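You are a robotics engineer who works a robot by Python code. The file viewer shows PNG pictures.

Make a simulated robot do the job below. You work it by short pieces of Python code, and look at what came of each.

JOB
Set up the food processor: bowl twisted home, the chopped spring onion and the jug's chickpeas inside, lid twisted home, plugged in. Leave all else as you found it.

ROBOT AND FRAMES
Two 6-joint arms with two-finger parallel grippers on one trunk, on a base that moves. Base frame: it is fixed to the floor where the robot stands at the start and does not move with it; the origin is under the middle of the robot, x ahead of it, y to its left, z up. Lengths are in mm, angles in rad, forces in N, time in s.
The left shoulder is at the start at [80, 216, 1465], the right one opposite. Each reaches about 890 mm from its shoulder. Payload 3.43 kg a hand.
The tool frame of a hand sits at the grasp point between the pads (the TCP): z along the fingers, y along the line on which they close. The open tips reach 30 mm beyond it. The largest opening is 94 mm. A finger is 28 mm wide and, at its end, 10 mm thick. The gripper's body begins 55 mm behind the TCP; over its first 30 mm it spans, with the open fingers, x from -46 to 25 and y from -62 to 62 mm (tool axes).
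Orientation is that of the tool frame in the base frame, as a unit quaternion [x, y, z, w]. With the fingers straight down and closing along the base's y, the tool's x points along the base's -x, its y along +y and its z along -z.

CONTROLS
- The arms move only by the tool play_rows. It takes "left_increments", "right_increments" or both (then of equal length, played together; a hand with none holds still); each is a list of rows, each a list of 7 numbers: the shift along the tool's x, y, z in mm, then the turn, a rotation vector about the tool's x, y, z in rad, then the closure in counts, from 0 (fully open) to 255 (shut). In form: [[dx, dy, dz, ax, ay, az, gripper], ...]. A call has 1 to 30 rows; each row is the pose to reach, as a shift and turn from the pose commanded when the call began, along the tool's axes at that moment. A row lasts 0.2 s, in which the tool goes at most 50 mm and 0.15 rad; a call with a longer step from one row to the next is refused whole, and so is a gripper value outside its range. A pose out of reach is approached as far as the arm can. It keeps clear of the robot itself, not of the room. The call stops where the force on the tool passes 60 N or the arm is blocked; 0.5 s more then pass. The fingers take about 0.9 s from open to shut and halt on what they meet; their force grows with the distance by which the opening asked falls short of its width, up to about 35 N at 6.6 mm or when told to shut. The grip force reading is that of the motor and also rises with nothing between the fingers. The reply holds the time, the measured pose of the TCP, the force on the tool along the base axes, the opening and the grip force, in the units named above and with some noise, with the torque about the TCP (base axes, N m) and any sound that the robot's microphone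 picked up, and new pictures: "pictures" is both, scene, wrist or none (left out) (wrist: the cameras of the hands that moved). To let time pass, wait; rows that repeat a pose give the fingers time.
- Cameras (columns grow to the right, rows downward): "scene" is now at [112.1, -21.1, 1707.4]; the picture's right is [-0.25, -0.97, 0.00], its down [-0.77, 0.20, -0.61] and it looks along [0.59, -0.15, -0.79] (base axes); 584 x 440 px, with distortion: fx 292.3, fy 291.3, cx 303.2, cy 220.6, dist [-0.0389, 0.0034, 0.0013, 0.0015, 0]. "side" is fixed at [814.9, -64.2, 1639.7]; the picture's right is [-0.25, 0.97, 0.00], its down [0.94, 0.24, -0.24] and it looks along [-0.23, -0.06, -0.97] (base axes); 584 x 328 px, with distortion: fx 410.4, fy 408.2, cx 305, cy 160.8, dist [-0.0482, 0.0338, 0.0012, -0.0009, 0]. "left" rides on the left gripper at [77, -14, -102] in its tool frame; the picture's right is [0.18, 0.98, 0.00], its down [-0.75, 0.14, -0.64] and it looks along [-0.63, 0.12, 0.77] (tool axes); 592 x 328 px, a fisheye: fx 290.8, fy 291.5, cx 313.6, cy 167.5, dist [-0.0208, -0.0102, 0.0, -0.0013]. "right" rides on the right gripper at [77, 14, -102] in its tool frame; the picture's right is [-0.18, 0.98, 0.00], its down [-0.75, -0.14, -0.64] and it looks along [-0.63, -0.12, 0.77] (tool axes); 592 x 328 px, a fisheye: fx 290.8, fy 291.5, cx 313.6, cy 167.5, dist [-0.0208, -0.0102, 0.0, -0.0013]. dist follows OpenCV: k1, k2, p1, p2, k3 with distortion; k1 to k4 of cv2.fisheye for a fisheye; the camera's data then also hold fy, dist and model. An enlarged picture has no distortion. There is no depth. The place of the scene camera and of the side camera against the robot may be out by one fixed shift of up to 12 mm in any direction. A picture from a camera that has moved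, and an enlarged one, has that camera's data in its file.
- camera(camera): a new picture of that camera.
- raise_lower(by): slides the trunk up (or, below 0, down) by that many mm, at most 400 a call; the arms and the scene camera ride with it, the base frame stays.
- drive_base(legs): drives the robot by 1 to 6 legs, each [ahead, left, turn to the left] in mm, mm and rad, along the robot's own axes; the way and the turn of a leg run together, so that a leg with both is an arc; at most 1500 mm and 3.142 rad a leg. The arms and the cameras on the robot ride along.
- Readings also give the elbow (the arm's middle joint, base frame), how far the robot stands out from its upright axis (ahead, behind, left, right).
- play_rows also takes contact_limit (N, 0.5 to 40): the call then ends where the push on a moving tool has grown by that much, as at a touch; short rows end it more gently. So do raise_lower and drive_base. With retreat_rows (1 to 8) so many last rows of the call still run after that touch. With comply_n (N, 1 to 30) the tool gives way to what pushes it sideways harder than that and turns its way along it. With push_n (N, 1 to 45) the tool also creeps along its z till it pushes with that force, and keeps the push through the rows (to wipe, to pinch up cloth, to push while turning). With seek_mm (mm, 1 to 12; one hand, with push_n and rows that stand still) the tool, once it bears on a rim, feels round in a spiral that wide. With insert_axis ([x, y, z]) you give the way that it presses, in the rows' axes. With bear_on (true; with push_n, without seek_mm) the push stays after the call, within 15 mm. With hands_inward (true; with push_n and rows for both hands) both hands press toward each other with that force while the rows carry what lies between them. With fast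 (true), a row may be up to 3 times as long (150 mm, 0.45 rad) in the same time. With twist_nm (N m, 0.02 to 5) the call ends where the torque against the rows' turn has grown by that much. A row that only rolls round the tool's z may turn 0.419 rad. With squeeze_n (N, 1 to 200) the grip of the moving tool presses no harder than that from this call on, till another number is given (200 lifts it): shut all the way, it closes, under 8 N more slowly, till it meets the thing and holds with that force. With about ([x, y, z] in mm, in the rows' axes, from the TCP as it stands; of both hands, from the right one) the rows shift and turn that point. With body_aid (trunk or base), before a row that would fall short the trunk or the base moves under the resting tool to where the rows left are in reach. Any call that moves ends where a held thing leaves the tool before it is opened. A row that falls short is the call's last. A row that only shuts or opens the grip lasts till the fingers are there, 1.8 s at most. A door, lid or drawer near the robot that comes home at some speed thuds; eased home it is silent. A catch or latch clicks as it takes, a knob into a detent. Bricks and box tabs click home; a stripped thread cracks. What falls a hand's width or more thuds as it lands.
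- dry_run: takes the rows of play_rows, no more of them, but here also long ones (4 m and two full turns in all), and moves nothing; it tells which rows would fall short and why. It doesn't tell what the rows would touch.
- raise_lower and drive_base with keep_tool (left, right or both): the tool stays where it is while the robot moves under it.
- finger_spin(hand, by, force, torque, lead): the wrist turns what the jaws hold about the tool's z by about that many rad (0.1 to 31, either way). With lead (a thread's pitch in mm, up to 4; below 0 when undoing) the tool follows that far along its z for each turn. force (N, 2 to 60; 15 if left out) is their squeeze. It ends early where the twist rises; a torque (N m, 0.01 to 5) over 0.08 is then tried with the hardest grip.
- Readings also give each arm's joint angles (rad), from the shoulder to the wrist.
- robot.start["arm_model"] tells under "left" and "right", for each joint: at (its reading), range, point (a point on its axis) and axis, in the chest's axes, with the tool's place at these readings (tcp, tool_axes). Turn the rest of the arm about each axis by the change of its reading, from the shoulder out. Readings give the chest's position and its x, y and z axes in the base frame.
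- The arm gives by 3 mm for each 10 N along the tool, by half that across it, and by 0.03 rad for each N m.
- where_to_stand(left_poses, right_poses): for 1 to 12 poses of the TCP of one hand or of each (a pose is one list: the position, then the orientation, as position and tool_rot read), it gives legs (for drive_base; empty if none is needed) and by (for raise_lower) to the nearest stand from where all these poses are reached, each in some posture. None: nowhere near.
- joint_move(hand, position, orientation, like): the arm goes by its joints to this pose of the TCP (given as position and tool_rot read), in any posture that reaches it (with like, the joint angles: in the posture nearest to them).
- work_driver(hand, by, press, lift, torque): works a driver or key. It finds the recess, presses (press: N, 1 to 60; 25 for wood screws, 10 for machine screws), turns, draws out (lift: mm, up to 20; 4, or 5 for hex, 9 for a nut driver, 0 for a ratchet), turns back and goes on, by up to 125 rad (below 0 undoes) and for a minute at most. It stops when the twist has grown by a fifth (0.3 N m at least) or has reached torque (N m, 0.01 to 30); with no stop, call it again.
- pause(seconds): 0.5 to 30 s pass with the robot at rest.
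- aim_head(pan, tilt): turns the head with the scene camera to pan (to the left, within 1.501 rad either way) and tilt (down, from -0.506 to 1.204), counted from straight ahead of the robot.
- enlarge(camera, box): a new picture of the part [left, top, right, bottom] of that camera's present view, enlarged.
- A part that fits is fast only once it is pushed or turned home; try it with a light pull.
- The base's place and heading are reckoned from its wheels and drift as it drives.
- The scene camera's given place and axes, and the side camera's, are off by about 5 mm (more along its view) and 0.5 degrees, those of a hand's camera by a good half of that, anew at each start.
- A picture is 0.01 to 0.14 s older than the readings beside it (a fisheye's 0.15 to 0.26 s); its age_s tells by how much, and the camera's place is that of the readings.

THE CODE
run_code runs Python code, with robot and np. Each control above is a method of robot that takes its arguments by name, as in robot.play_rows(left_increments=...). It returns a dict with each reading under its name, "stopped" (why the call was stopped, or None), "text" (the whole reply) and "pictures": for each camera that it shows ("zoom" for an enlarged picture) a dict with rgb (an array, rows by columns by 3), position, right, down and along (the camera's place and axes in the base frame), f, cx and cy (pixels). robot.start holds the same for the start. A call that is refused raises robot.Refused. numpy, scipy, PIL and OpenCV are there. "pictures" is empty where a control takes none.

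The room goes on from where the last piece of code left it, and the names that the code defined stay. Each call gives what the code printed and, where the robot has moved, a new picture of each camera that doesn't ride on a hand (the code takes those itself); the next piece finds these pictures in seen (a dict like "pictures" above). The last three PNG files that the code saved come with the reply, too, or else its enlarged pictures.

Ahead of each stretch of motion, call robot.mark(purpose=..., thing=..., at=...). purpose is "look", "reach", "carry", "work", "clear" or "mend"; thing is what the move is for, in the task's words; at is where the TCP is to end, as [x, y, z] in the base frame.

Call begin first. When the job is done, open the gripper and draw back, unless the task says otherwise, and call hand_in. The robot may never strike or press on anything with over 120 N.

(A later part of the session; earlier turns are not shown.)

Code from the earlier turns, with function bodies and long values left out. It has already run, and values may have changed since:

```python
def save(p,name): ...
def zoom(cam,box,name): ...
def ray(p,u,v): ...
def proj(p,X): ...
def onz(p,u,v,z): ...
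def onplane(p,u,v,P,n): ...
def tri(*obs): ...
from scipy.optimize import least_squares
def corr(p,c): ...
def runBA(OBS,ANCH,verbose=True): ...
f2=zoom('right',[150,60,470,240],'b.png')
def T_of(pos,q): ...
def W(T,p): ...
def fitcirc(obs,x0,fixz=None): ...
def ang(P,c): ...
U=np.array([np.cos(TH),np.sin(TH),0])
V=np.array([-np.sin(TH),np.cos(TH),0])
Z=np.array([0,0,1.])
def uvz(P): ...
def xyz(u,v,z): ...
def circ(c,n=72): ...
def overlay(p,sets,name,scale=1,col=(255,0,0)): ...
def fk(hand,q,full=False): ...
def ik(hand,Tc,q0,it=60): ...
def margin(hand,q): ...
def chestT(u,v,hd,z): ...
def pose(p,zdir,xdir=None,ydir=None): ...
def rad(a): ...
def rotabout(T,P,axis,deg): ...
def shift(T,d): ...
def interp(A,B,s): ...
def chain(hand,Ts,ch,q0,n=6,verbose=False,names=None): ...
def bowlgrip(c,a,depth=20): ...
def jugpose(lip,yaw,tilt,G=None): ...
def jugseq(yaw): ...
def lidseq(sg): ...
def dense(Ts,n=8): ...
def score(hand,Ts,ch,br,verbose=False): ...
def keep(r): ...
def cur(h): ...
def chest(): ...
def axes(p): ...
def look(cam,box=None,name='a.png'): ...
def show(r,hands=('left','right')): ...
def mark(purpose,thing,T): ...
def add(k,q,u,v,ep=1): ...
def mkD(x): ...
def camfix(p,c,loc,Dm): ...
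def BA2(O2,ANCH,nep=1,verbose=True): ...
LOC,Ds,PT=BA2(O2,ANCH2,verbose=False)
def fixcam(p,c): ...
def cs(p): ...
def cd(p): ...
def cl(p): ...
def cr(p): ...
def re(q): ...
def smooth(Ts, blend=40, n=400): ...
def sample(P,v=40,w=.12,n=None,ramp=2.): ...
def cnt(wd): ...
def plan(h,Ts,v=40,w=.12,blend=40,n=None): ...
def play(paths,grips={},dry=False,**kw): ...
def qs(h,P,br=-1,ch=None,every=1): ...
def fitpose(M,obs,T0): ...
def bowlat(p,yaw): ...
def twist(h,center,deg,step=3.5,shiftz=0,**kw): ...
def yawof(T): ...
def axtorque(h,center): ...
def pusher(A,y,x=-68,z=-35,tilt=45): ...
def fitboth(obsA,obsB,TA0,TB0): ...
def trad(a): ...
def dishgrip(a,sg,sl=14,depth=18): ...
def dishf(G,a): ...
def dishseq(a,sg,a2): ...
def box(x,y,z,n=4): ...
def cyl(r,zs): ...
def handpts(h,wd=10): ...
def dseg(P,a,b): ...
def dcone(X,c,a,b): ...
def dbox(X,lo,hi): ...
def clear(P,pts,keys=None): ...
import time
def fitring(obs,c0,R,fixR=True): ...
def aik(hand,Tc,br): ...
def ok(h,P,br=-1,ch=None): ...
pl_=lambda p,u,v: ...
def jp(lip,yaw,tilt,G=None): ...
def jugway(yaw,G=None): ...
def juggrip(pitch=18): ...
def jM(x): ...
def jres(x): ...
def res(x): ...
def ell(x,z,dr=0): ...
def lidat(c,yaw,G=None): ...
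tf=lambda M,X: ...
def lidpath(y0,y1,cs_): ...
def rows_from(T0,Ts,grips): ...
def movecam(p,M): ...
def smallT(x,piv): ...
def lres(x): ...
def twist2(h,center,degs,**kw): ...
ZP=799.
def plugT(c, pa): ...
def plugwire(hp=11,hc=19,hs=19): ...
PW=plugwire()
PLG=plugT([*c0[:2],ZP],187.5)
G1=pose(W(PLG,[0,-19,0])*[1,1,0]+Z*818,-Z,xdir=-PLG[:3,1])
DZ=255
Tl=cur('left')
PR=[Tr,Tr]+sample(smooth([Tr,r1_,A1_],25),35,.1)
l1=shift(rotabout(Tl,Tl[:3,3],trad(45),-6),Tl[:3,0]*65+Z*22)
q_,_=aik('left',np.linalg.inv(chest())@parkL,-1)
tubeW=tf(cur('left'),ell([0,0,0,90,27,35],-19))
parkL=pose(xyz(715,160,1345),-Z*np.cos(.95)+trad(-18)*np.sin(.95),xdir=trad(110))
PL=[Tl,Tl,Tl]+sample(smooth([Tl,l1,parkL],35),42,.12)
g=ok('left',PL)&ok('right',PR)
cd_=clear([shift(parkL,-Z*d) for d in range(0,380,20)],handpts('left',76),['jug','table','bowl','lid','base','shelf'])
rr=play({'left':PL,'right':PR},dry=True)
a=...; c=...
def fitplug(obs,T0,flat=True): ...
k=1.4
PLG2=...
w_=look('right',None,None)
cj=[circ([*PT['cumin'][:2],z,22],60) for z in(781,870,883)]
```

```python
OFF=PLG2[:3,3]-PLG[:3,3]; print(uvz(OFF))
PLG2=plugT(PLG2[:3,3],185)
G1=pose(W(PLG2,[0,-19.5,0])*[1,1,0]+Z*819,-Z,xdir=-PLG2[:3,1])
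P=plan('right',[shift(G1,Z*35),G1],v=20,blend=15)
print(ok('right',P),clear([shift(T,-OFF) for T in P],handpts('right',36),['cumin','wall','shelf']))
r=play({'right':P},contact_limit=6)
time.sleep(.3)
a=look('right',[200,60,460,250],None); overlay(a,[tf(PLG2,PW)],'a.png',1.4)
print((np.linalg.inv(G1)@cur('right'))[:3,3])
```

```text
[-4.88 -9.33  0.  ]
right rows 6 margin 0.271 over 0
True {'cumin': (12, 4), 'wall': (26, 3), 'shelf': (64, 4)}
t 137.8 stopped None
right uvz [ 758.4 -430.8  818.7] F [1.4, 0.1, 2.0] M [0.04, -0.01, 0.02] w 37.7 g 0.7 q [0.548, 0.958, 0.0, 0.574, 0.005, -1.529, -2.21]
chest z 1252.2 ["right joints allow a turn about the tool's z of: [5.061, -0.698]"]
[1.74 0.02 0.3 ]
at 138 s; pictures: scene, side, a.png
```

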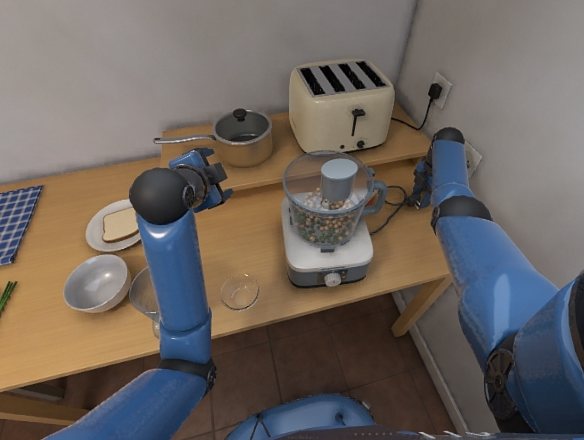

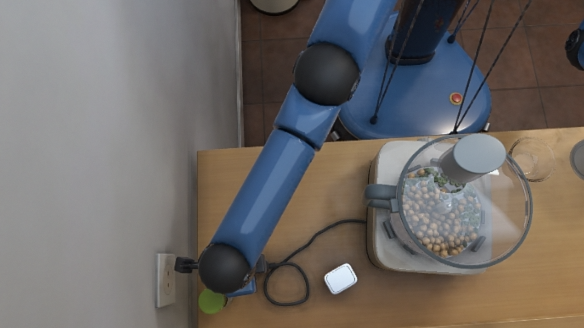

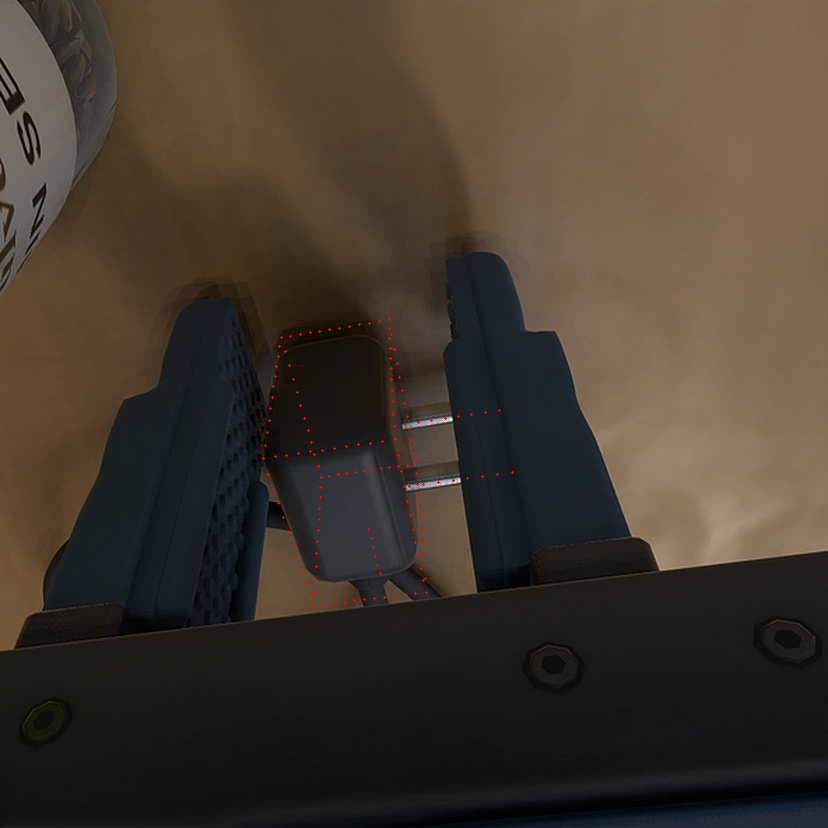

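```python
b=look('side',[150,235,290,328],None);overlay(b,[circ([*PT['cumin'],22],40)],'b.png',1.5)
w_=look('right',[0,0,330,200],'a.png')
r=keep(robot.pause(seconds=.5));show(r,['right'])
```

```text
t 138.3 stopped None
right uvz [ 757.9 -430.1  817.2] F [-0.2, -1.2, -1.5] M [0.0, -0.02, 0.0] w 37.5 g 0.0 q [0.548, 0.958, 0.0, 0.571, 0.003, -1.527, -2.208]
chest z 1252.1 []
at 138 s; pictures: scene, side, b.png, a.png
```

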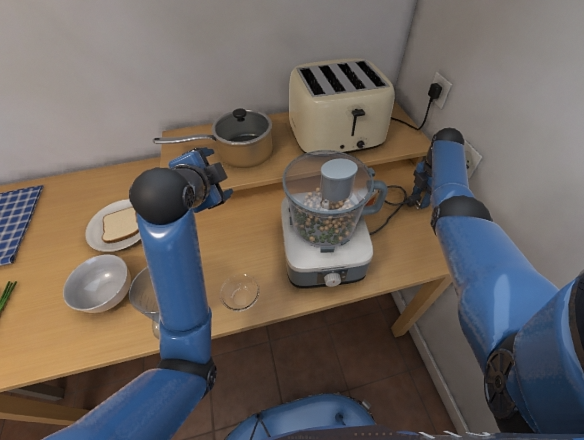

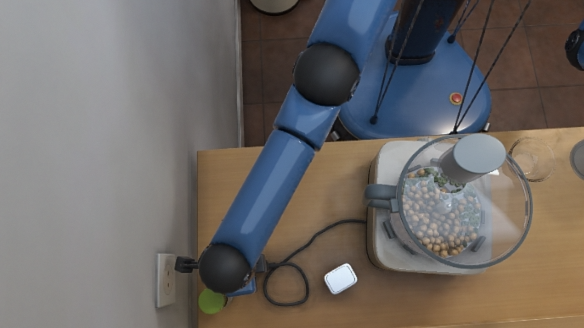

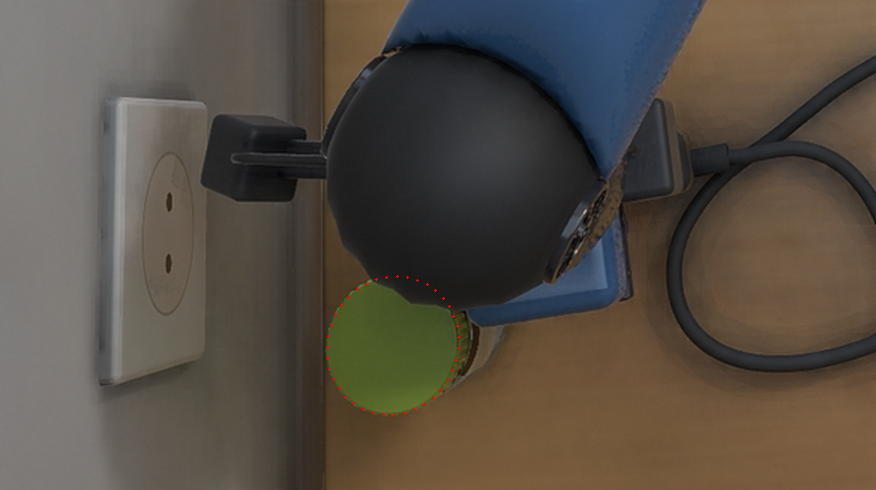

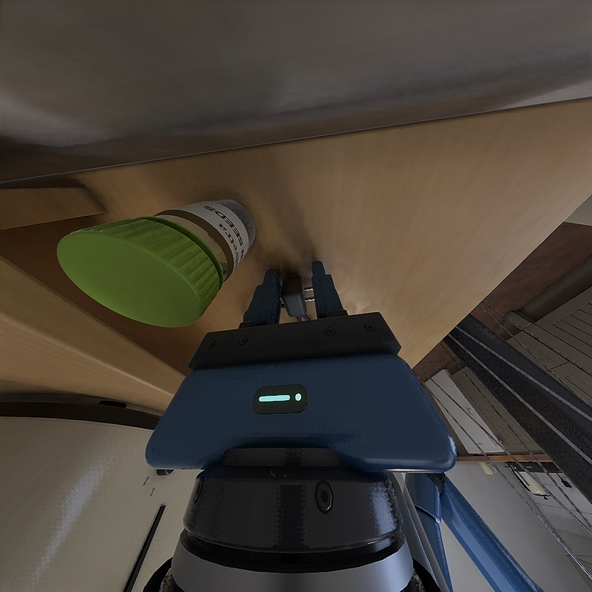

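```python
Tc=cur('right'); Tg=shift(Tc,PLG2[:3,1]*2.2+Z*1.5)
r=play({'right':[Tg]*3},{'right':255})
time.sleep(.3)
a=look('right',[200,60,460,250],None)
Tg=cur('right'); PinT=np.linalg.inv(G1)@PLG2
overlay(a,[tf(PLG2,PW)],'a.png',1.4)
def plugat(c,pa): return plugT(c,pa)@np.linalg.inv(np.linalg.inv(Tg)@PLG2)
cS=xyz(645,-305,ZP)+OFF
way=[(PLG2[:3,3],185),(PLG2[:3,3]+Z*30-U*6,178),(xyz(705,-352,ZP+45)+OFF,125),(cS+Z*30,74),(cS+Z*10,68)]
P=sample(smooth([plugat(*x) for x in way],25),30,.13)
print(ok('right',P),clear([shift(T,-OFF) for T in P],handpts('right',22),['cumin','wall','shelf','hdl','base','lid','bowl']))
rr=play({'right':P},dry=True)
```

```text
t 138.9 stopped None
right uvz [ 757.6 -427.   821.3] F [0.0, -0.2, 1.3] M [0.01, 0.01, 0.01] w 23.2 g 34.9 q [0.545, 0.946, 0.0, 0.606, 0.003, -1.55, -2.204]
chest z 1252.2 ["right joints allow a turn about the tool's z of: [5.061, -0.698]"]
right rows 18 margin -0.085 over 0
False {'cumin': (13, 0), 'wall': (29, 0), 'shelf': (68, 0), 'hdl': (46, 17), 'base': (56, 17), 'lid': (81, 16), 'bowl': (86, 17)}
dry 18 right hand would fall short: row 11, 12, 13, 14, 15, 16, 17, 18 (row 11: joint 5 at its end (1 is at the shoulder); short by 7.0 mm and 0.07 rad; the last pose is in reach with the trunk moved by 50.0 mm; with body_aid the robot looks for a place from which the rows are in reach)
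at 139 s; pictures: scene, side, a.png
```

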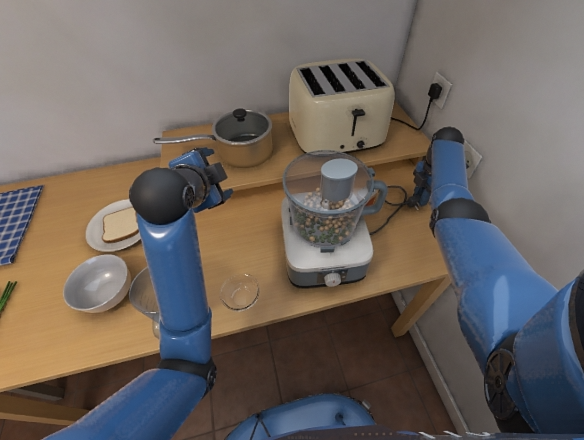

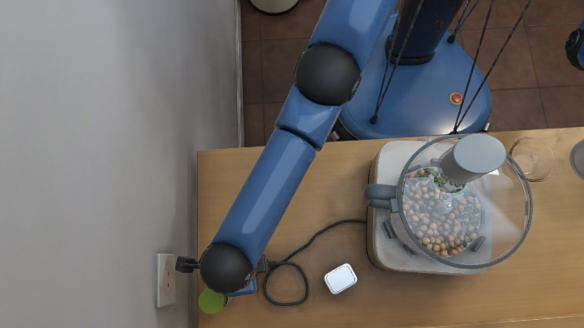

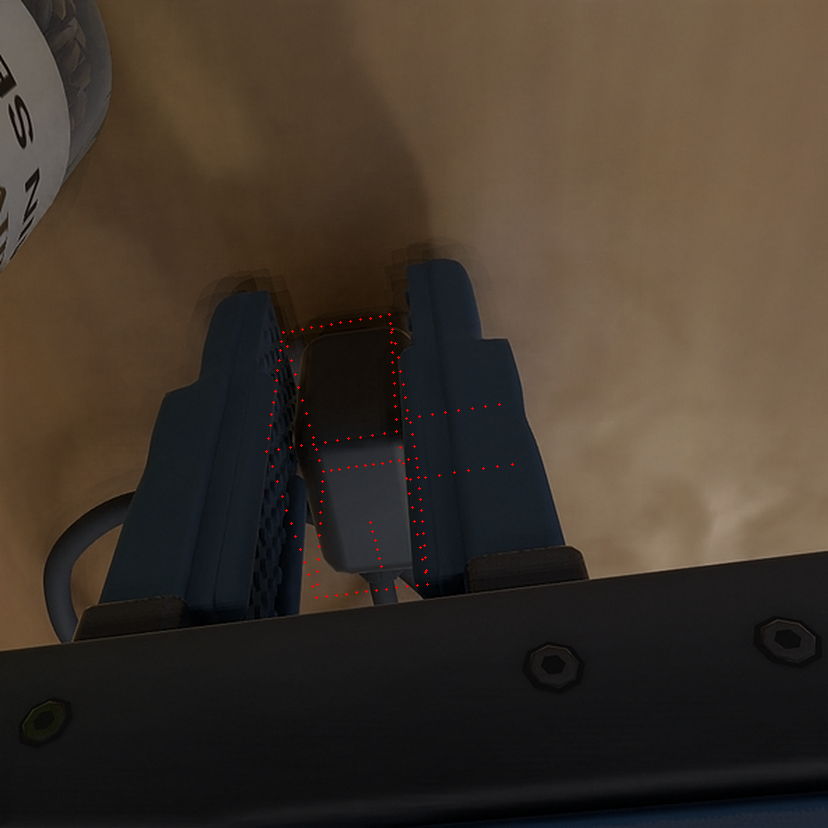

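```python
def corner(PL_,t=45,dep=6.5,lat=-4):
    # slanted grip on the plug's upper back corner, closing along the cord axis, camera on the plug's back side
    p_,c_,s_=PL_[:3,0],PL_[:3,1],PL_[:3,2]; tt=np.radians(t)
    zd=s_*np.cos(tt)+p_*np.sin(tt); xd=-p_*np.cos(tt)+s_*np.sin(tt)
    tip=PL_[:3,3]-zd*dep+xd*lat
    return pose(tip-zd*30,zd,xdir=xd)
SK=(PT['sh1']+PT['sh2'])/2
def sockplug(gap): # plug pose with pin tips 'gap' mm before the plate
    return pose(SK+OFF+V*(30+gap),U,xdir=-V)
print(uvz(sockplug(0)[:3,1]))
for t in(42,48):
  for zt in(1150,1200,1252,1312,1350):
    chz=shift(chest(),Z*(zt-1252.2)); Ci=np.linalg.inv(chz); G2=corner(plugT(cS,68),t)
    print(t,zt,'set',aik('right',Ci@P[-1],-1)[0][5].round(2),'regrip',aik('right',Ci@G2,-1),aik('right',Ci@shift(G2,-G2[:3,2]*40),-1)[0][5].round(2),'sock',aik('right',Ci@corner(sockplug(0),t),-1)[0])
G2=corner(plugT(cS,68),45)
print(clear([shift(G2,-OFF),shift(G2,-OFF-G2[:3,2]*40)],handpts('right',52),['wall','hdl','table','base']))
print(clear([shift(corner(sockplug(g_),45),-OFF) for g_ in(30,-19)],handpts('right',38),['wall','hdl','cumin']))
```

```text
[ 0.  0. -1.]
42 1150 set -2.32 regrip (array([ 0.78,  0.54,  0.  ,  1.54,  0.87, -2.2 , -1.48]), 0) -2.27 sock [ 0.61  0.32  0.    1.73 -0.25 -0.49  1.79]
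42 1200 set -2.19 regrip (array([ 0.78,  0.5 ,  0.  ,  1.45,  0.8 , -2.11, -1.6 ]), 0) -2.18 sock [ 0.61  0.28  0.    1.62 -0.35 -0.35  1.9 ]
42 1252 set -2.04 regrip (array([ 0.78,  0.47,  0.  ,  1.33,  0.75, -2.01, -1.72]), 0) -2.08 sock [ 0.61  0.26  0.    1.49 -0.59 -0.21  2.15]
42 1312 set -1.87 regrip (array([ 0.78,  0.47,  0.  ,  1.15,  0.7 , -1.87, -1.85]), 0) -1.95 sock [ 0.61  0.27  0.    1.29 -1.68 -0.12 -3.03]
42 1350 set -1.76 regrip (array([ 0.78,  0.48,  0.  ,  0.99,  0.68, -1.77, -1.94]), 0) -1.86 sock [ 0.61  0.29  0.    1.14 -2.45 -0.19 -2.25]
48 1150 set -2.32 regrip (array([ 0.81,  0.55,  0.  ,  1.47,  0.96, -2.18, -1.49]), 0) -2.24 sock [ 0.55  0.33  0.    1.71 -0.56 -0.54  2.06]
48 1200 set -2.19 regrip (array([ 0.81,  0.51,  0.  ,  1.38,  0.89, -2.1 , -1.62]), 0) -2.16 sock [ 0.55  0.29  0.    1.61 -0.72 -0.43  2.25]
48 1252 set -2.04 regrip (array([ 0.81,  0.49,  0.  ,  1.24,  0.83, -2.  , -1.75]), 0) -2.07 sock [ 0.55  0.27  0.    1.47 -1.03 -0.33  2.58]
48 1312 set -1.87 regrip (array([ 0.81,  0.5 ,  0.  ,  1.04,  0.78, -1.86, -1.9 ]), 0) -1.94 sock [ 0.55  0.28  0.    1.27 -1.64 -0.28 -3.07]
48 1350 set -1.76 regrip (array([ 0.81,  0.53,  0.  ,  0.86,  0.76, -1.76, -2.  ]), 0) -1.84 sock [ 0.55  0.31  0.    1.11 -2.06 -0.32 -2.63]
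{'wall': (2, 1), 'hdl': (136, 0), 'table': (16, 0), 'base': (105, 0)}
{'wall': (12, 1), 'hdl': (68, 0), 'cumin': (26, 0)}
at 139 s; pictures: none, as the robot has not moved
```

```python
cS=xyz(630,-302,ZP)+OFF; PA=61
mark('carry','plug',plugat(cS,PA))
r=keep(robot.raise_lower(by=70));show(r,['right'])
way=[(xyz(700,-352,ZP+62)+OFF,125),(cS+Z*38,PA+8),(cS+Z*12,PA)]
P=plan('right',[plugat(*x) for x in way],v=30,w=.13,blend=25)
g=ok('right',P);cl_=clear([shift(T,-OFF) for T in P],handpts('right',22),['cumin','wall','shelf','hdl','base','lid','bowl']);print(cl_)
rr=play({'right':P},dry=True)
if g and 'every row' in rr['text'] and r['right_width']>20:
    r=play({'right':P}); time.sleep(.3)
    a=look('right',[200,60,460,250],'a.png'); b=look('side',[190,140,390,328],'b.png'); c=look('scene',[360,190,460,280],'c.png')
```

```text
t 140.3 stopped None
right uvz [ 756.7 -426.9  889.1] F [0.1, 0.0, -1.9] M [-0.06, -0.03, 0.03] w 23.0 g 34.5 q [0.545, 0.942, 0.0, 0.614, 0.002, -1.553, -2.204]
chest z 1317.7 []
right rows 19 margin 0.057 over 0
{'cumin': (30, 0), 'wall': (31, 0), 'shelf': (91, 0), 'hdl': (48, 18), 'base': (44, 18), 'lid': (80, 17), 'bowl': (85, 18)}
dry 19 every row is in reach
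t 144.6 stopped None
right uvz [ 610.7 -303.2  834.4] F [-0.2, -0.1, -0.8] M [-0.02, 0.04, 0.04] w 22.9 g 35.0 q [0.475, 0.264, 0.0, 1.611, -0.005, -1.878, 0.024]
chest z 1317.7 ["right joints allow a turn about the tool's z of: [2.967, -2.967]"]
at 145 s; pictures: scene, side, a.png, b.png, c.png
```

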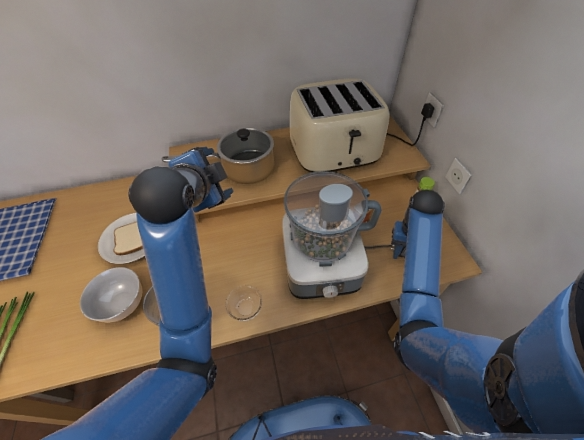

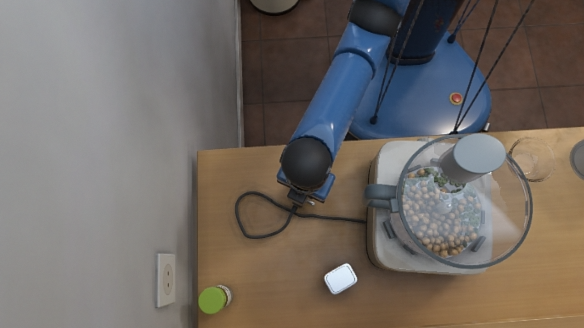

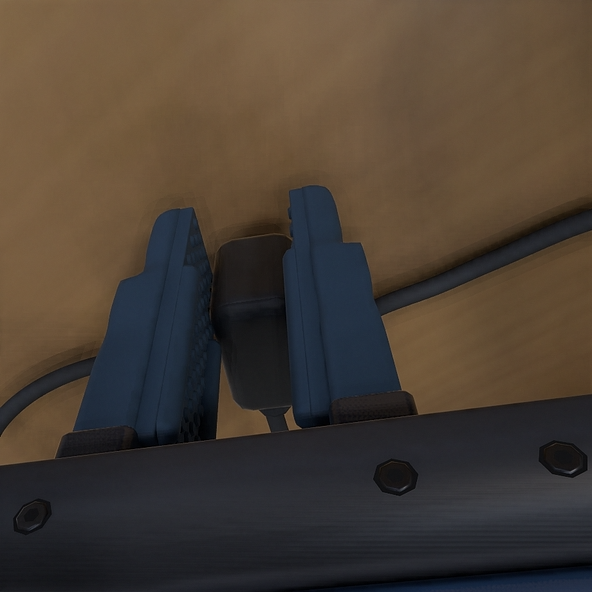

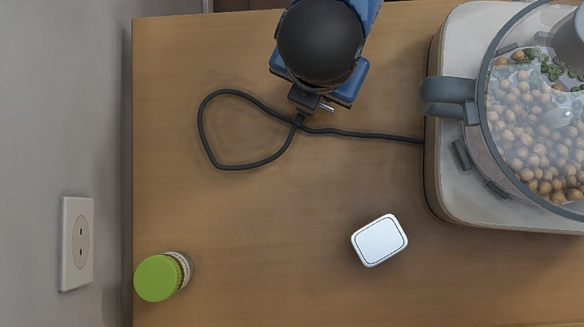

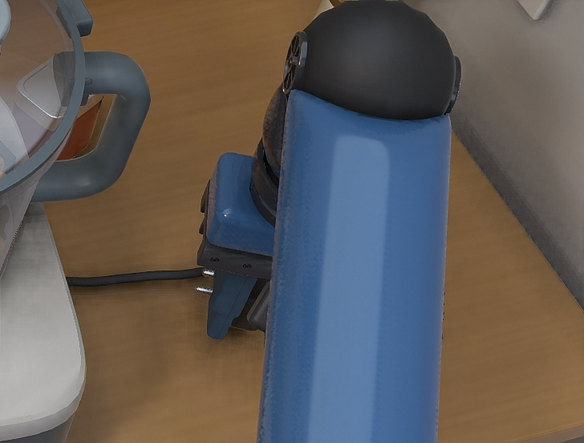

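```python
Tc=cur('right')
r=play({'right':[shift(Tc,-Z*d) for d in(3,6,8,10,12,14,16,18)]},contact_limit=3)
Tc=cur('right'); print(Tc[2,3]-Tg[2,3])
r=play({'right':[Tc]*2},{'right':cnt(31)})
time.sleep(.4)
a=look('right',[200,60,460,250],'a.png'); b=look('side',[255,170,353,225],'b.png'); c=look('scene',[375,225,425,270],'c.png')
```

```text
t 146.6 stopped stopped in row 8 (right hand): the force on the tool changed by as much as was asked; the commanded pose now lies on the row's line, as far along as the tool got
right uvz [ 610.5 -303.1  822.1] F [0.1, -1.1, -0.3] M [0.01, -0.01, 0.0] w 22.9 g 35.2 q [0.475, 0.257, 0.0, 1.581, -0.005, -1.84, 0.023]
chest z 1317.6 ["right joints allow a turn about the tool's z of: [2.967, -2.967]", "stopped in row 8 (right hand): the force on the tool changed by as much as was asked; the commanded pose now lies on the row's line, as far along as the tool got"]
0.8000000000000682
t 147.4 stopped None
right uvz [ 609.7 -302.7  820.3] F [-0.1, 0.2, 0.0] M [0.02, 0.01, -0.01] w 31.1 g 0.1 q [0.476, 0.258, 0.0, 1.578, -0.005, -1.838, 0.021]
chest z 1317.7 ["right joints allow a turn about the tool's z of: [2.967, -2.967]"]
at 147 s; pictures: scene, side, a.png, b.png, c.png
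```

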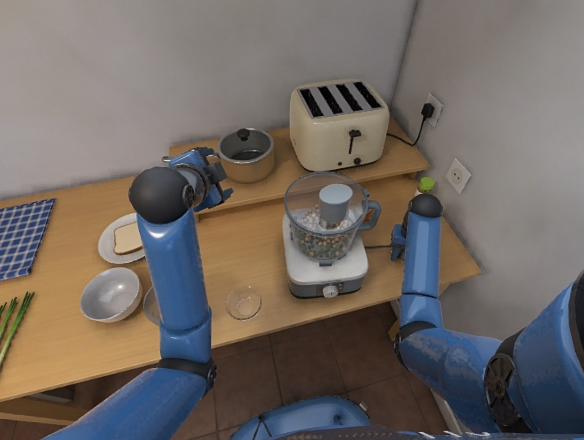

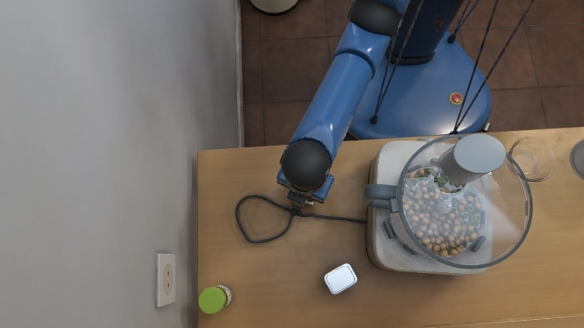

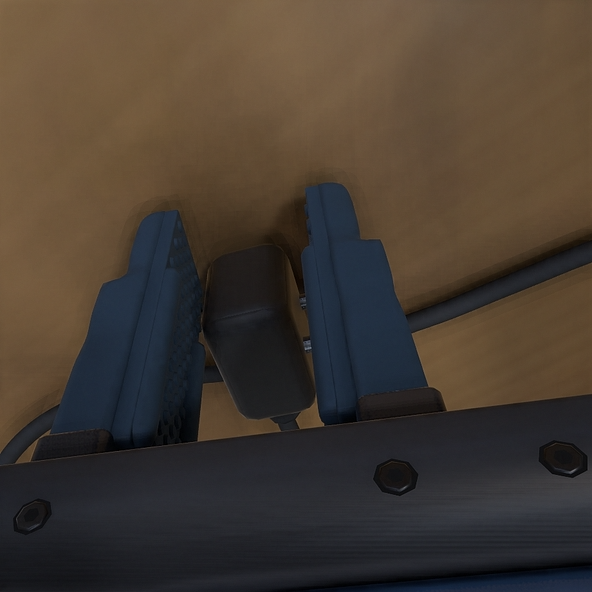

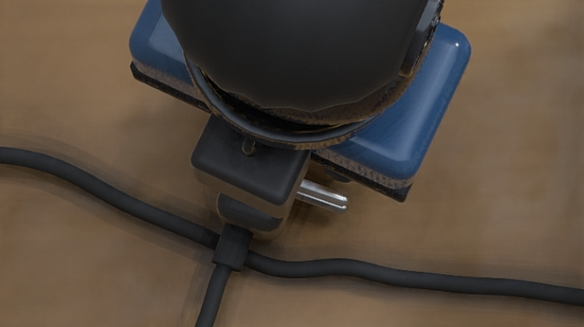

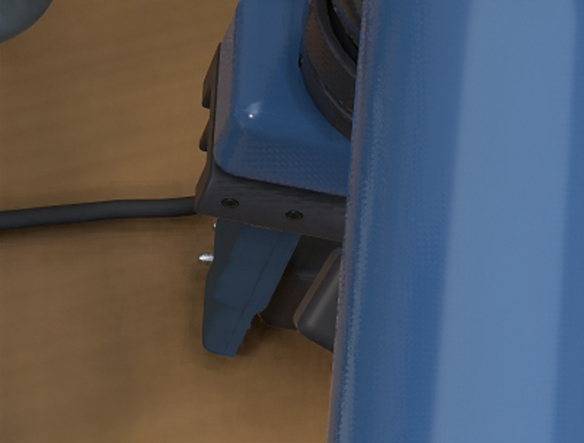

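```python
Tc=cur('right')
PLG3=plugT(cS,PA+8); G2=corner(PLG3,45)
u1=shift(Tc,Z*48)
P=[Tc]+sample(smooth([Tc,u1,shift(interp(u1,G2,.6),Z*38),shift(G2,Z*38)],15),30,.13)
tipz=[round(tf(T,box((-14,14),(-36,36),(20,30)))[:,2].min()) for T in P];print(tipz)
g=ok('right',P);cl_=clear([shift(T,-OFF) for T in P],handpts('right',52),['wall','hdl','base','table']);print(cl_)
rr=play({'right':P},dry=True)
if g and 'every row' in rr['text']:
    mark('reach','plug',G2)
    r=play({'right':P},{'right':[cnt(44),cnt(50),cnt(54)]}); time.sleep(.3)
    a=look('right',[200,20,460,250],'a.png'); b=look('side',[255,170,353,225],'b.png'); c=look('scene',[370,220,430,275],'c.png')
```

```text
[790, 797, 819, 838, 838, 838, 838, 838, 839, 840, 841, 843, 841, 839, 838, 836, 835, 835, 835]
right rows 19 margin 0.026 over 0
{'wall': (30, 18), 'hdl': (48, 0), 'base': (41, 0), 'table': (10, 0)}
dry 19 every row is in reach
t 152.0 stopped None
right uvz [ 617.8 -332.4  866.4] F [0.9, 0.2, -0.4] M [-0.02, -0.01, 0.01] w 54.3 g 0.1 q [0.812, 0.445, 0.0, 1.255, 0.761, -1.977, -1.806]
chest z 1317.7 ["right joints allow a turn about the tool's z of: [4.712, -1.047]"]
at 152 s; pictures: scene, side, a.png, b.png, c.png
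```

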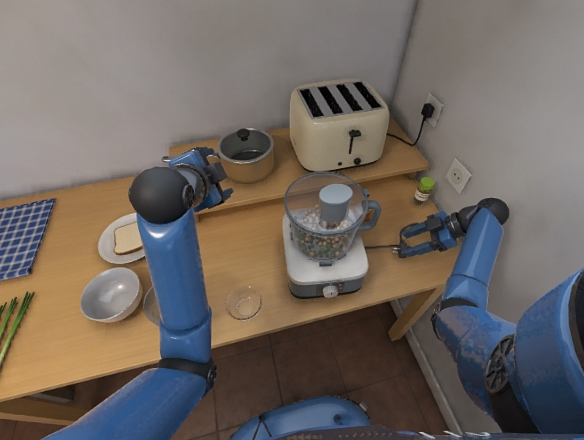

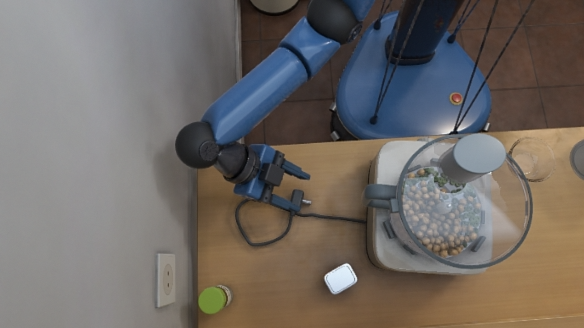

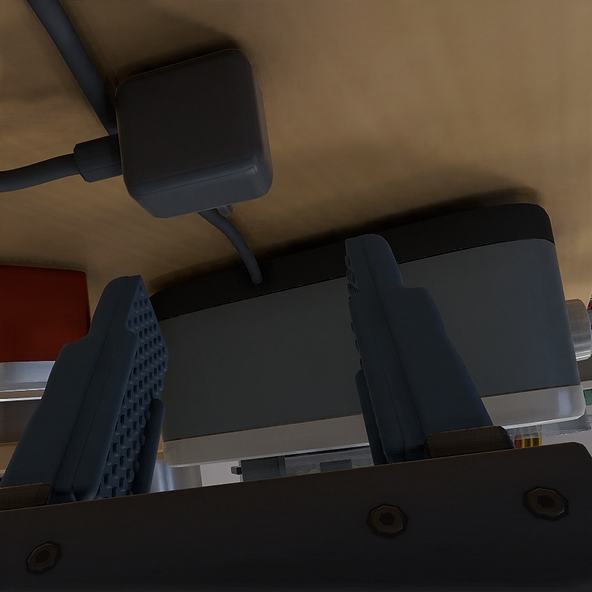

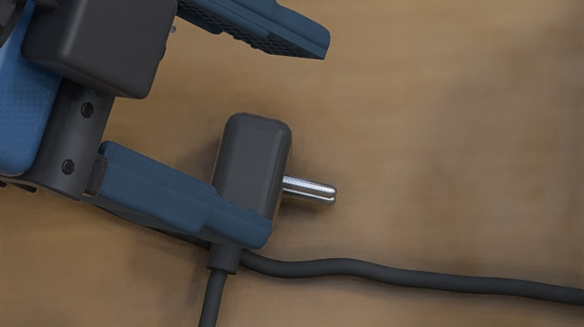

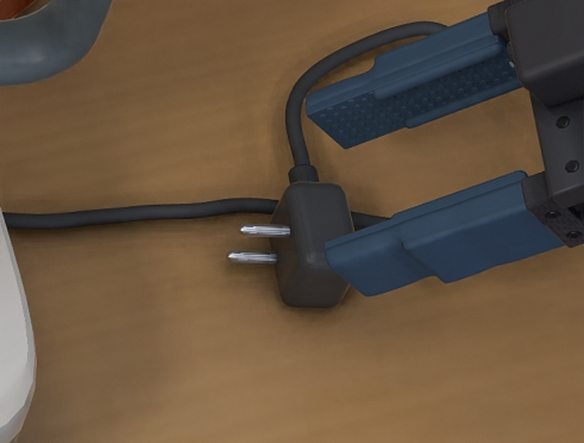

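```python
PLt=fitplug([(b,[29.5,0,-9.5],(336,189)),(b,[29.5,0,9.5],(334,202)),(b,[0,32,0],(222,268)),(c,[29.5,0,-9.5],(240,231)),(c,[29.5,0,9.5],(229,257)),(c,[0,32,0],(302,172)),(b,[0,-18,-17],(259,116))],shift(PLG3,-OFF),flat=False)
print(uvz(PLt[:3,3]),uvz(PLt[:3,0]),uvz(PLt[:3,1]))
Tn=cur('right'); print('hand y',uvz(Tn[:3,1]))
PLh=fitplug([(a,[0,32,0],(77,162)),(a,[29.5,0,-9.5],(228,213)),(a,[-11,0,0],(188,122)),(a,[-9,-17,17],(243,50)),(a,[-9,17,17],(119,86)),(a,[-9,-17,-17],(263,166)),(a,[-9,17,-17],(128,196))],shift(PLt,OFF),flat=False)
print(uvz(PLh[:3,3]),uvz(PLh[:3,0]),uvz(PLh[:3,1]),'off',uvz(PLh[:3,3]-PLt[:3,3]))
fing=np.concatenate([box((-12.5,12.5),(s_*27.1,s_*27.1),(30,30),6) for s_ in(-1,1)]+[box((x_,x_),(s_*27.1,s_*27.1),(0,30),6) for s_ in(-1,1) for x_ in(-13,13)])
O3=PLh[:3,3]-PLt[:3,3]
overlay(b,[tf(PLt,PW),tf(shift(Tn,-O3),fing)],'b.png',1.6);overlay(c,[tf(PLt,PW),tf(shift(Tn,-O3),fing)],'c.png',1.6);overlay(a,[tf(PLh,PW),tf(Tn,fing)],'a.png',1.4)
```

```text
[  6.29 -13.81  -0.56  -0.12  -3.93   3.69] [-3.7  1.5 -3.5 -0.1  4.  -2.3  1.1  0.2 -0.7 -2.3 -2.2  1.   1.9 -0.5]
[ 631.63 -317.09  798.44] [ 0.3   0.95 -0.  ] [ 0.95 -0.3   0.07]
hand y [-0.93  0.36  0.  ]
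[-1.05  1.73  2.29  2.43  2.96 -3.06] [ 9.3  4.4 -5.7  5.4 -3.2 -4.1 -1.  -2.  -1.3 -7.3 -2.1  3.4  3.6  1.3]
[ 626.3  -324.45  800.72] [0.35 0.94 0.04] [ 0.94 -0.35  0.02] off [-5.33 -7.36  2.29]
at 152 s; pictures: b.png, c.png, a.png
```

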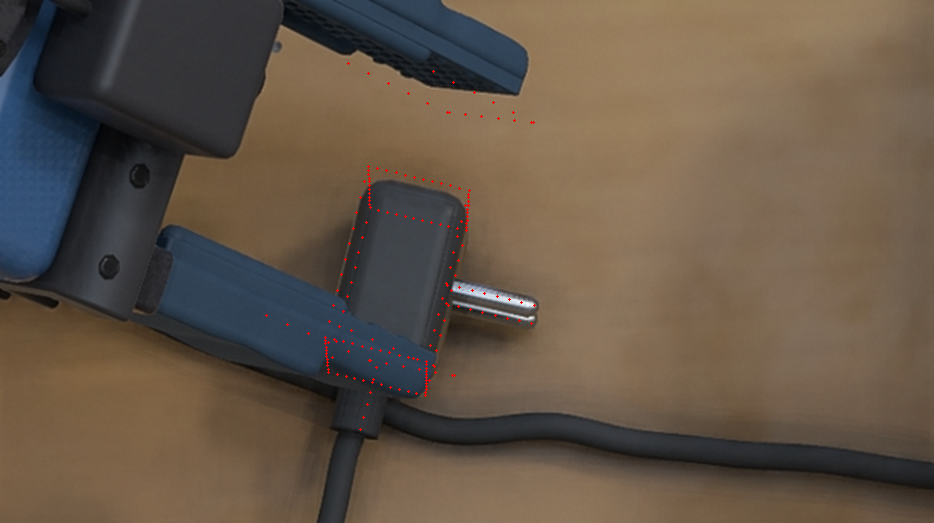

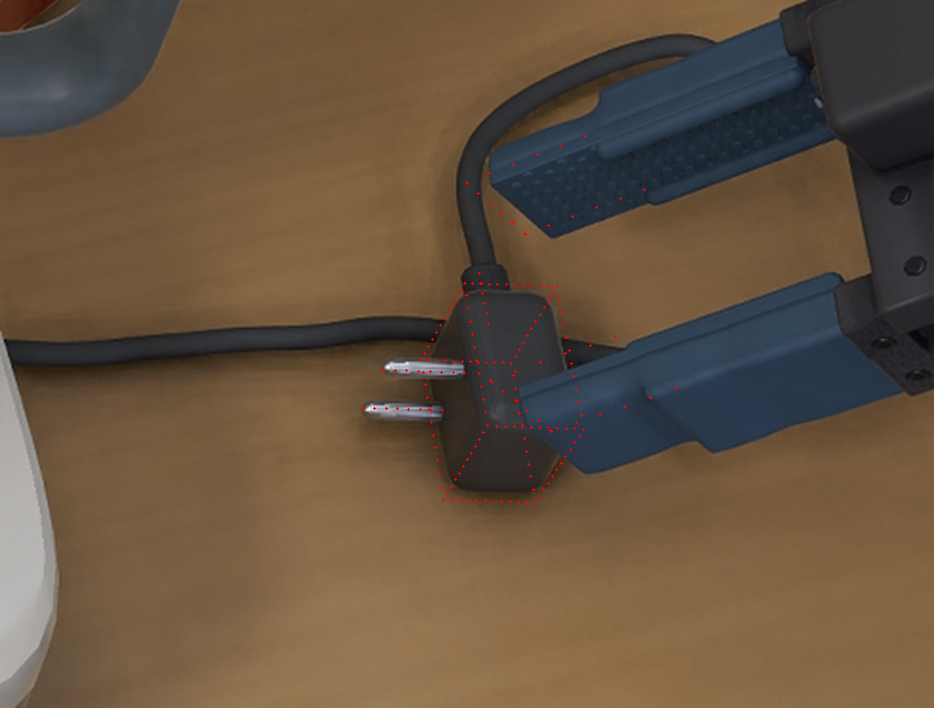

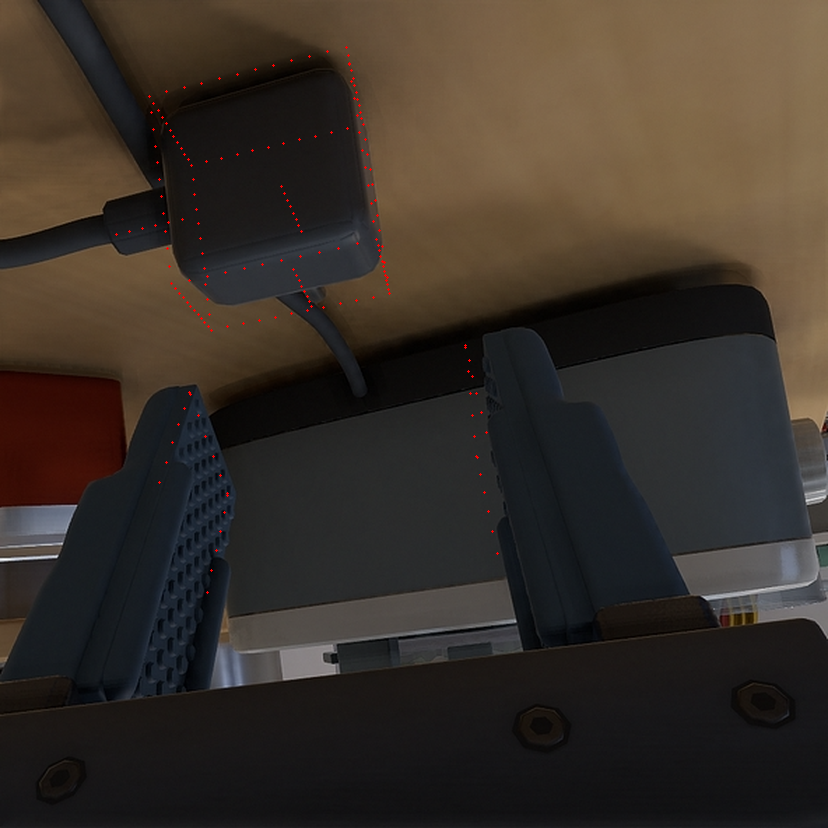

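```python
hw=28.3; sgc=np.sign(Tn[:3,1]@PLt[:3,1])
fo=[(c,[-12.5,sgc*hw,30],(492/1.6,180/1.6)),(c,[12.5,sgc*hw,30],(552/1.6,238/1.6)),(b,[-12.5,sgc*hw,30],(436/1.6,352/1.6)),(b,[-12.5,-sgc*hw,30],(519/1.6,95/1.6)),(c,[-12.5,-sgc*hw,30],(521/1.6,392/1.6)),(b,[12.5,-sgc*hw,30],(432/1.6,85/1.6))]
s=least_squares(lambda x:np.concatenate([proj(p,W(shift(Tn,x),m))[0]-np.array(uv) for p,m,uv in fo]),np.zeros(3));print('hand true - reported',uvz(s.x),s.fun.round(1)); EH=s.x
print('pins',uvz(tri((b,336,189),(c,240,231))[0]),uvz(tri((b,334,202),(c,229,257))[0]),'relief',uvz(tri((b,222,268),(c,302,172))[0]))
# hand camera in the tool frame
def camtool(p,h='right'):
    # camera from its fixed mount, in the tool frame
    q=dict(p); cy=14 if h=='right' else -14; sg=-1 if h=='right' else 1
    q['position']=np.array([77.,cy,-102]);q['right']=np.array([sg*.1838,.983,0]);q['down']=np.array([-.7535,sg*.1405,-.6424]);q['along']=np.array([-.6315,sg*.118,.7663]);return q
at=camtool(a['raw']); ft=camtool(f2)
ob=[(at,54.3,[1,-1],(195/1.4,386/1.4)),(at,54.3,[1,1],(484/1.4,335/1.4)),(at,54.3,[-1,-1],(237/1.4,494/1.4)),(ft,94.1,[1,-1],(157,255)),(ft,94.1,[1,1],(446,205)),(ft,94.1,[-1,-1],(185,317))]
def cres(x):
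    loc=np.r_[x[:3],x[3:6]*1e-3]
    return list(np.concatenate([proj(camfix(p,'side',loc,None),[m[0]*x[6],m[1]*(wd/2+x[7]),30])[0]-np.array(uv) for p,wd,m,uv in ob]))+list((x[:3]-LOC['right'][:3])/2)+list((x[3:6]-LOC['right'][3:]*1e3)/3)
s=least_squares(cres,np.r_[LOC['right'][:3],LOC['right'][3:]*1e3,12.5,0]);print(s.x,s.fun.round(1),LOC['right']);LT=np.r_[s.x[:3],s.x[3:6]*1e-3]
def ctool(p): return camfix(camtool(p['raw']),'side',LT,None)
act=ctool(a)
PinH=np.linalg.inv(shift(Tn,EH))@PLt; print(PinH)
overlay(act,[tf(PinH,plugwire(11,18,18)),fing],'a.png',1.4)
```

```text
hand true - reported [0.56 4.24 1.25] [ 0.3  2.3 -1.8 -2.5 -1.6  2.5 -1.7 -2.4 -1.1 -0.3  1.2 -1.5]
pins [ 639.42 -287.58  809.09] [ 640.61 -288.5   788.6 ] relief [ 662.71 -328.04  799.88]
[ 1.28 -2.28 -3.34  2.66 -3.69  1.18 13.61  0.91] [ 1.  -0.6  0.   0.4 -0.9  0.2 -0.4 -0.1 -0.  -0.   0.   0.1 -1.3  0.2 -0.2 -0.1 -0.6  0.4] [ 3.83 -2.69 -2.85  0.   -0.   -0.  ]
[[-0.71 -0.1   0.7  37.9 ]
 [ 0.06 -1.   -0.07 -8.7 ]
 [ 0.7  -0.01  0.71 59.8 ]
 [ 0.    0.    0.    1.  ]]
at 152 s; pictures: a.png
```

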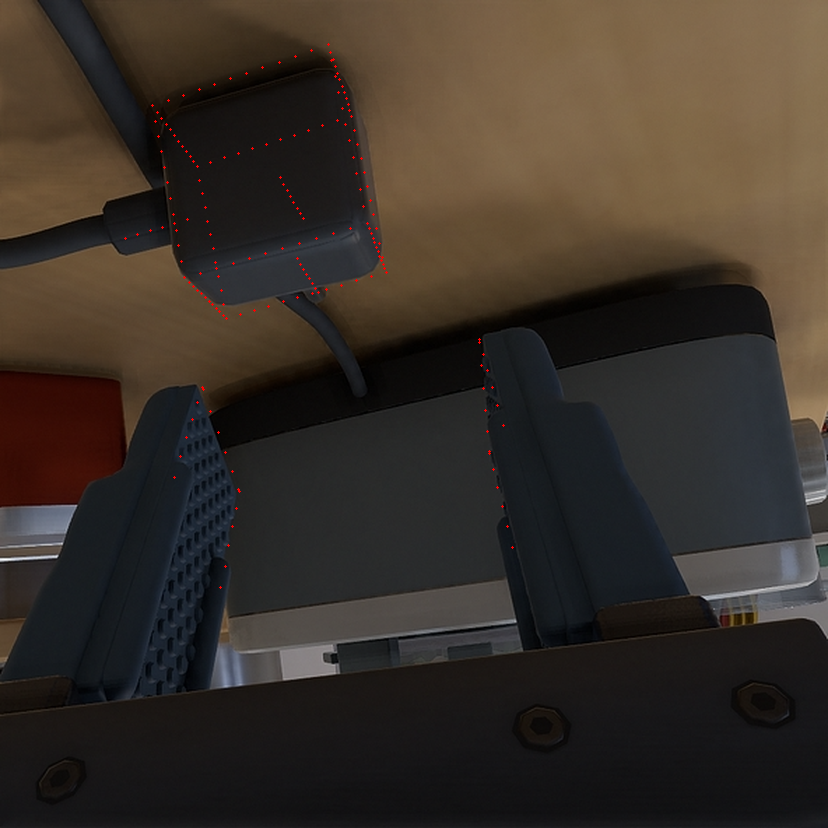

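```python
PW=plugwire(11,18.3,18.3)
PL4=plugT(PLt[:3,3]-PLt[:3,1]*.8,72)
G2=shift(corner(PL4,45,dep=7,lat=-4),-EH)
P=plan('right',[shift(G2,Z*20),G2],v=14,blend=8)
r=play({'right':P},{'right':cnt(50)},contact_limit=4)
time.sleep(.4)
print((np.linalg.inv(G2)@cur('right'))[:3,3])
a=look('right',[220,40,440,230],None); act=ctool(a); overlay(act,[tf(np.linalg.inv(corner(PL4,45,7,-4))@PL4,PW)],'a.png',1.4); b=look('side',[255,170,353,225],'b.png'); c=look('scene',[370,220,430,275],'c.png')
```

```text
t 154.4 stopped None
right uvz [ 622.8 -344.4  825.4] F [-0.1, -0.1, -0.4] M [0.0, -0.02, 0.02] w 50.2 g 0.1 q [0.813, 0.52, 0.0, 1.004, 0.71, -1.885, -1.979]
chest z 1317.7 ["right joints allow a turn about the tool's z of: [4.887, -0.873]"]
[ 1.33 -0.05 -0.31]
at 154 s; pictures: scene, side, a.png, b.png, c.png
```

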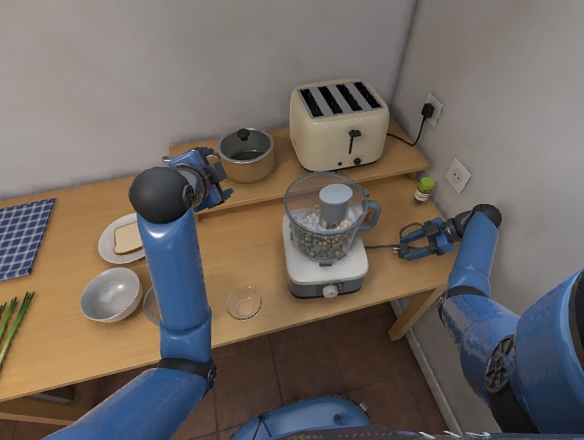

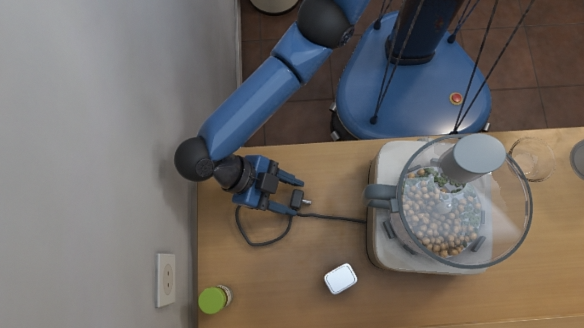

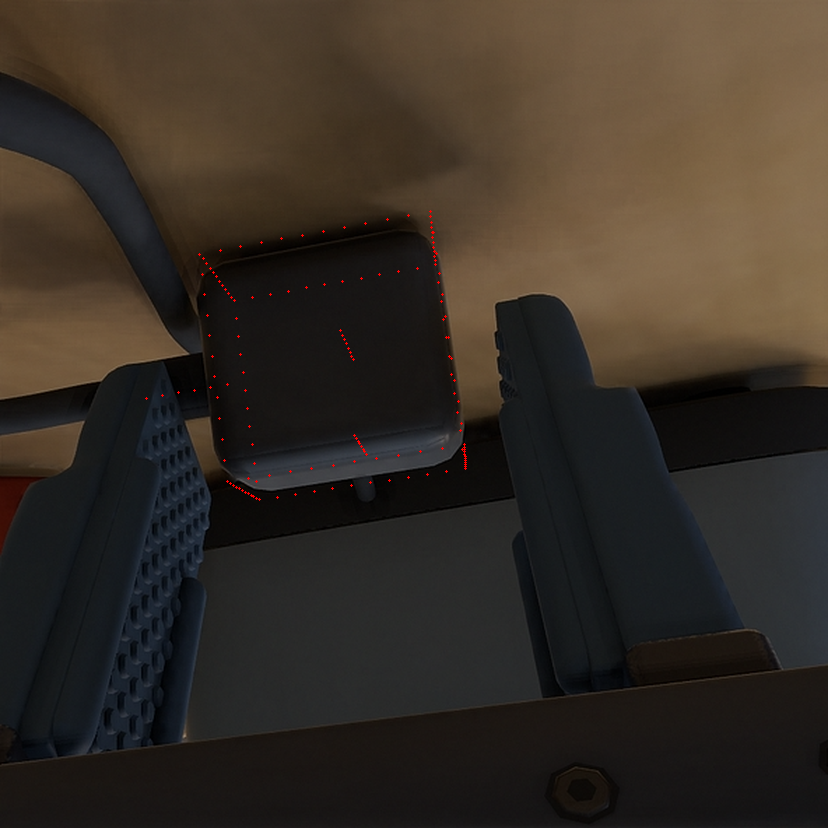

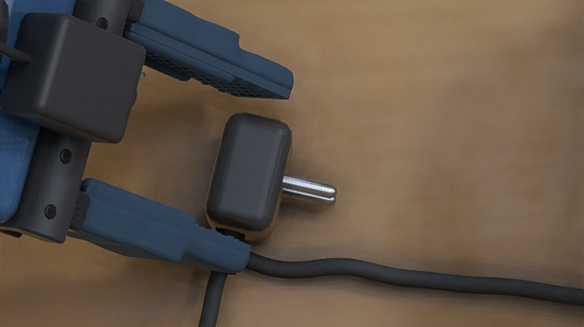

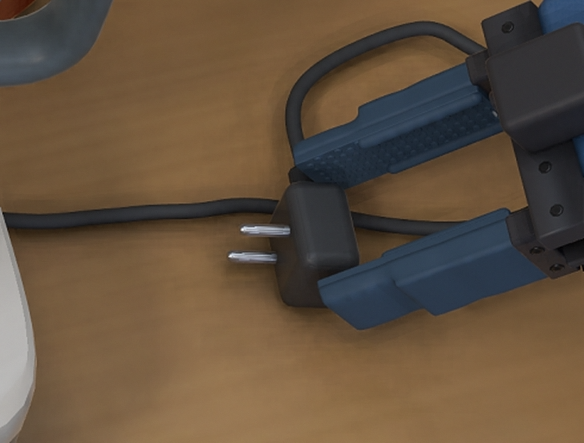

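```python
Tc=cur('right')
r=play({'right':[Tc]*3},{'right':255})
time.sleep(.4)
a=look('right',[220,40,440,230],None); act=ctool(a); PinH=np.linalg.inv(corner(PL4,45,7,-4))@PL4; overlay(act,[tf(PinH,PW)],'a.png',1.4); b=look('side',[255,170,353,225],'b.png'); c=look('scene',[370,220,430,275],'c.png')
```

```text
t 155.6 stopped None
right uvz [ 622.7 -344.8  825.4] F [-0.4, -0.1, 1.8] M [0.03, 0.01, -0.02] w 39.2 g 34.6 q [0.815, 0.52, 0.0, 1.002, 0.712, -1.883, -1.979]
chest z 1317.7 ["right joints allow a turn about the tool's z of: [4.887, -0.873]"]
at 156 s; pictures: scene, side, a.png, b.png, c.png
```

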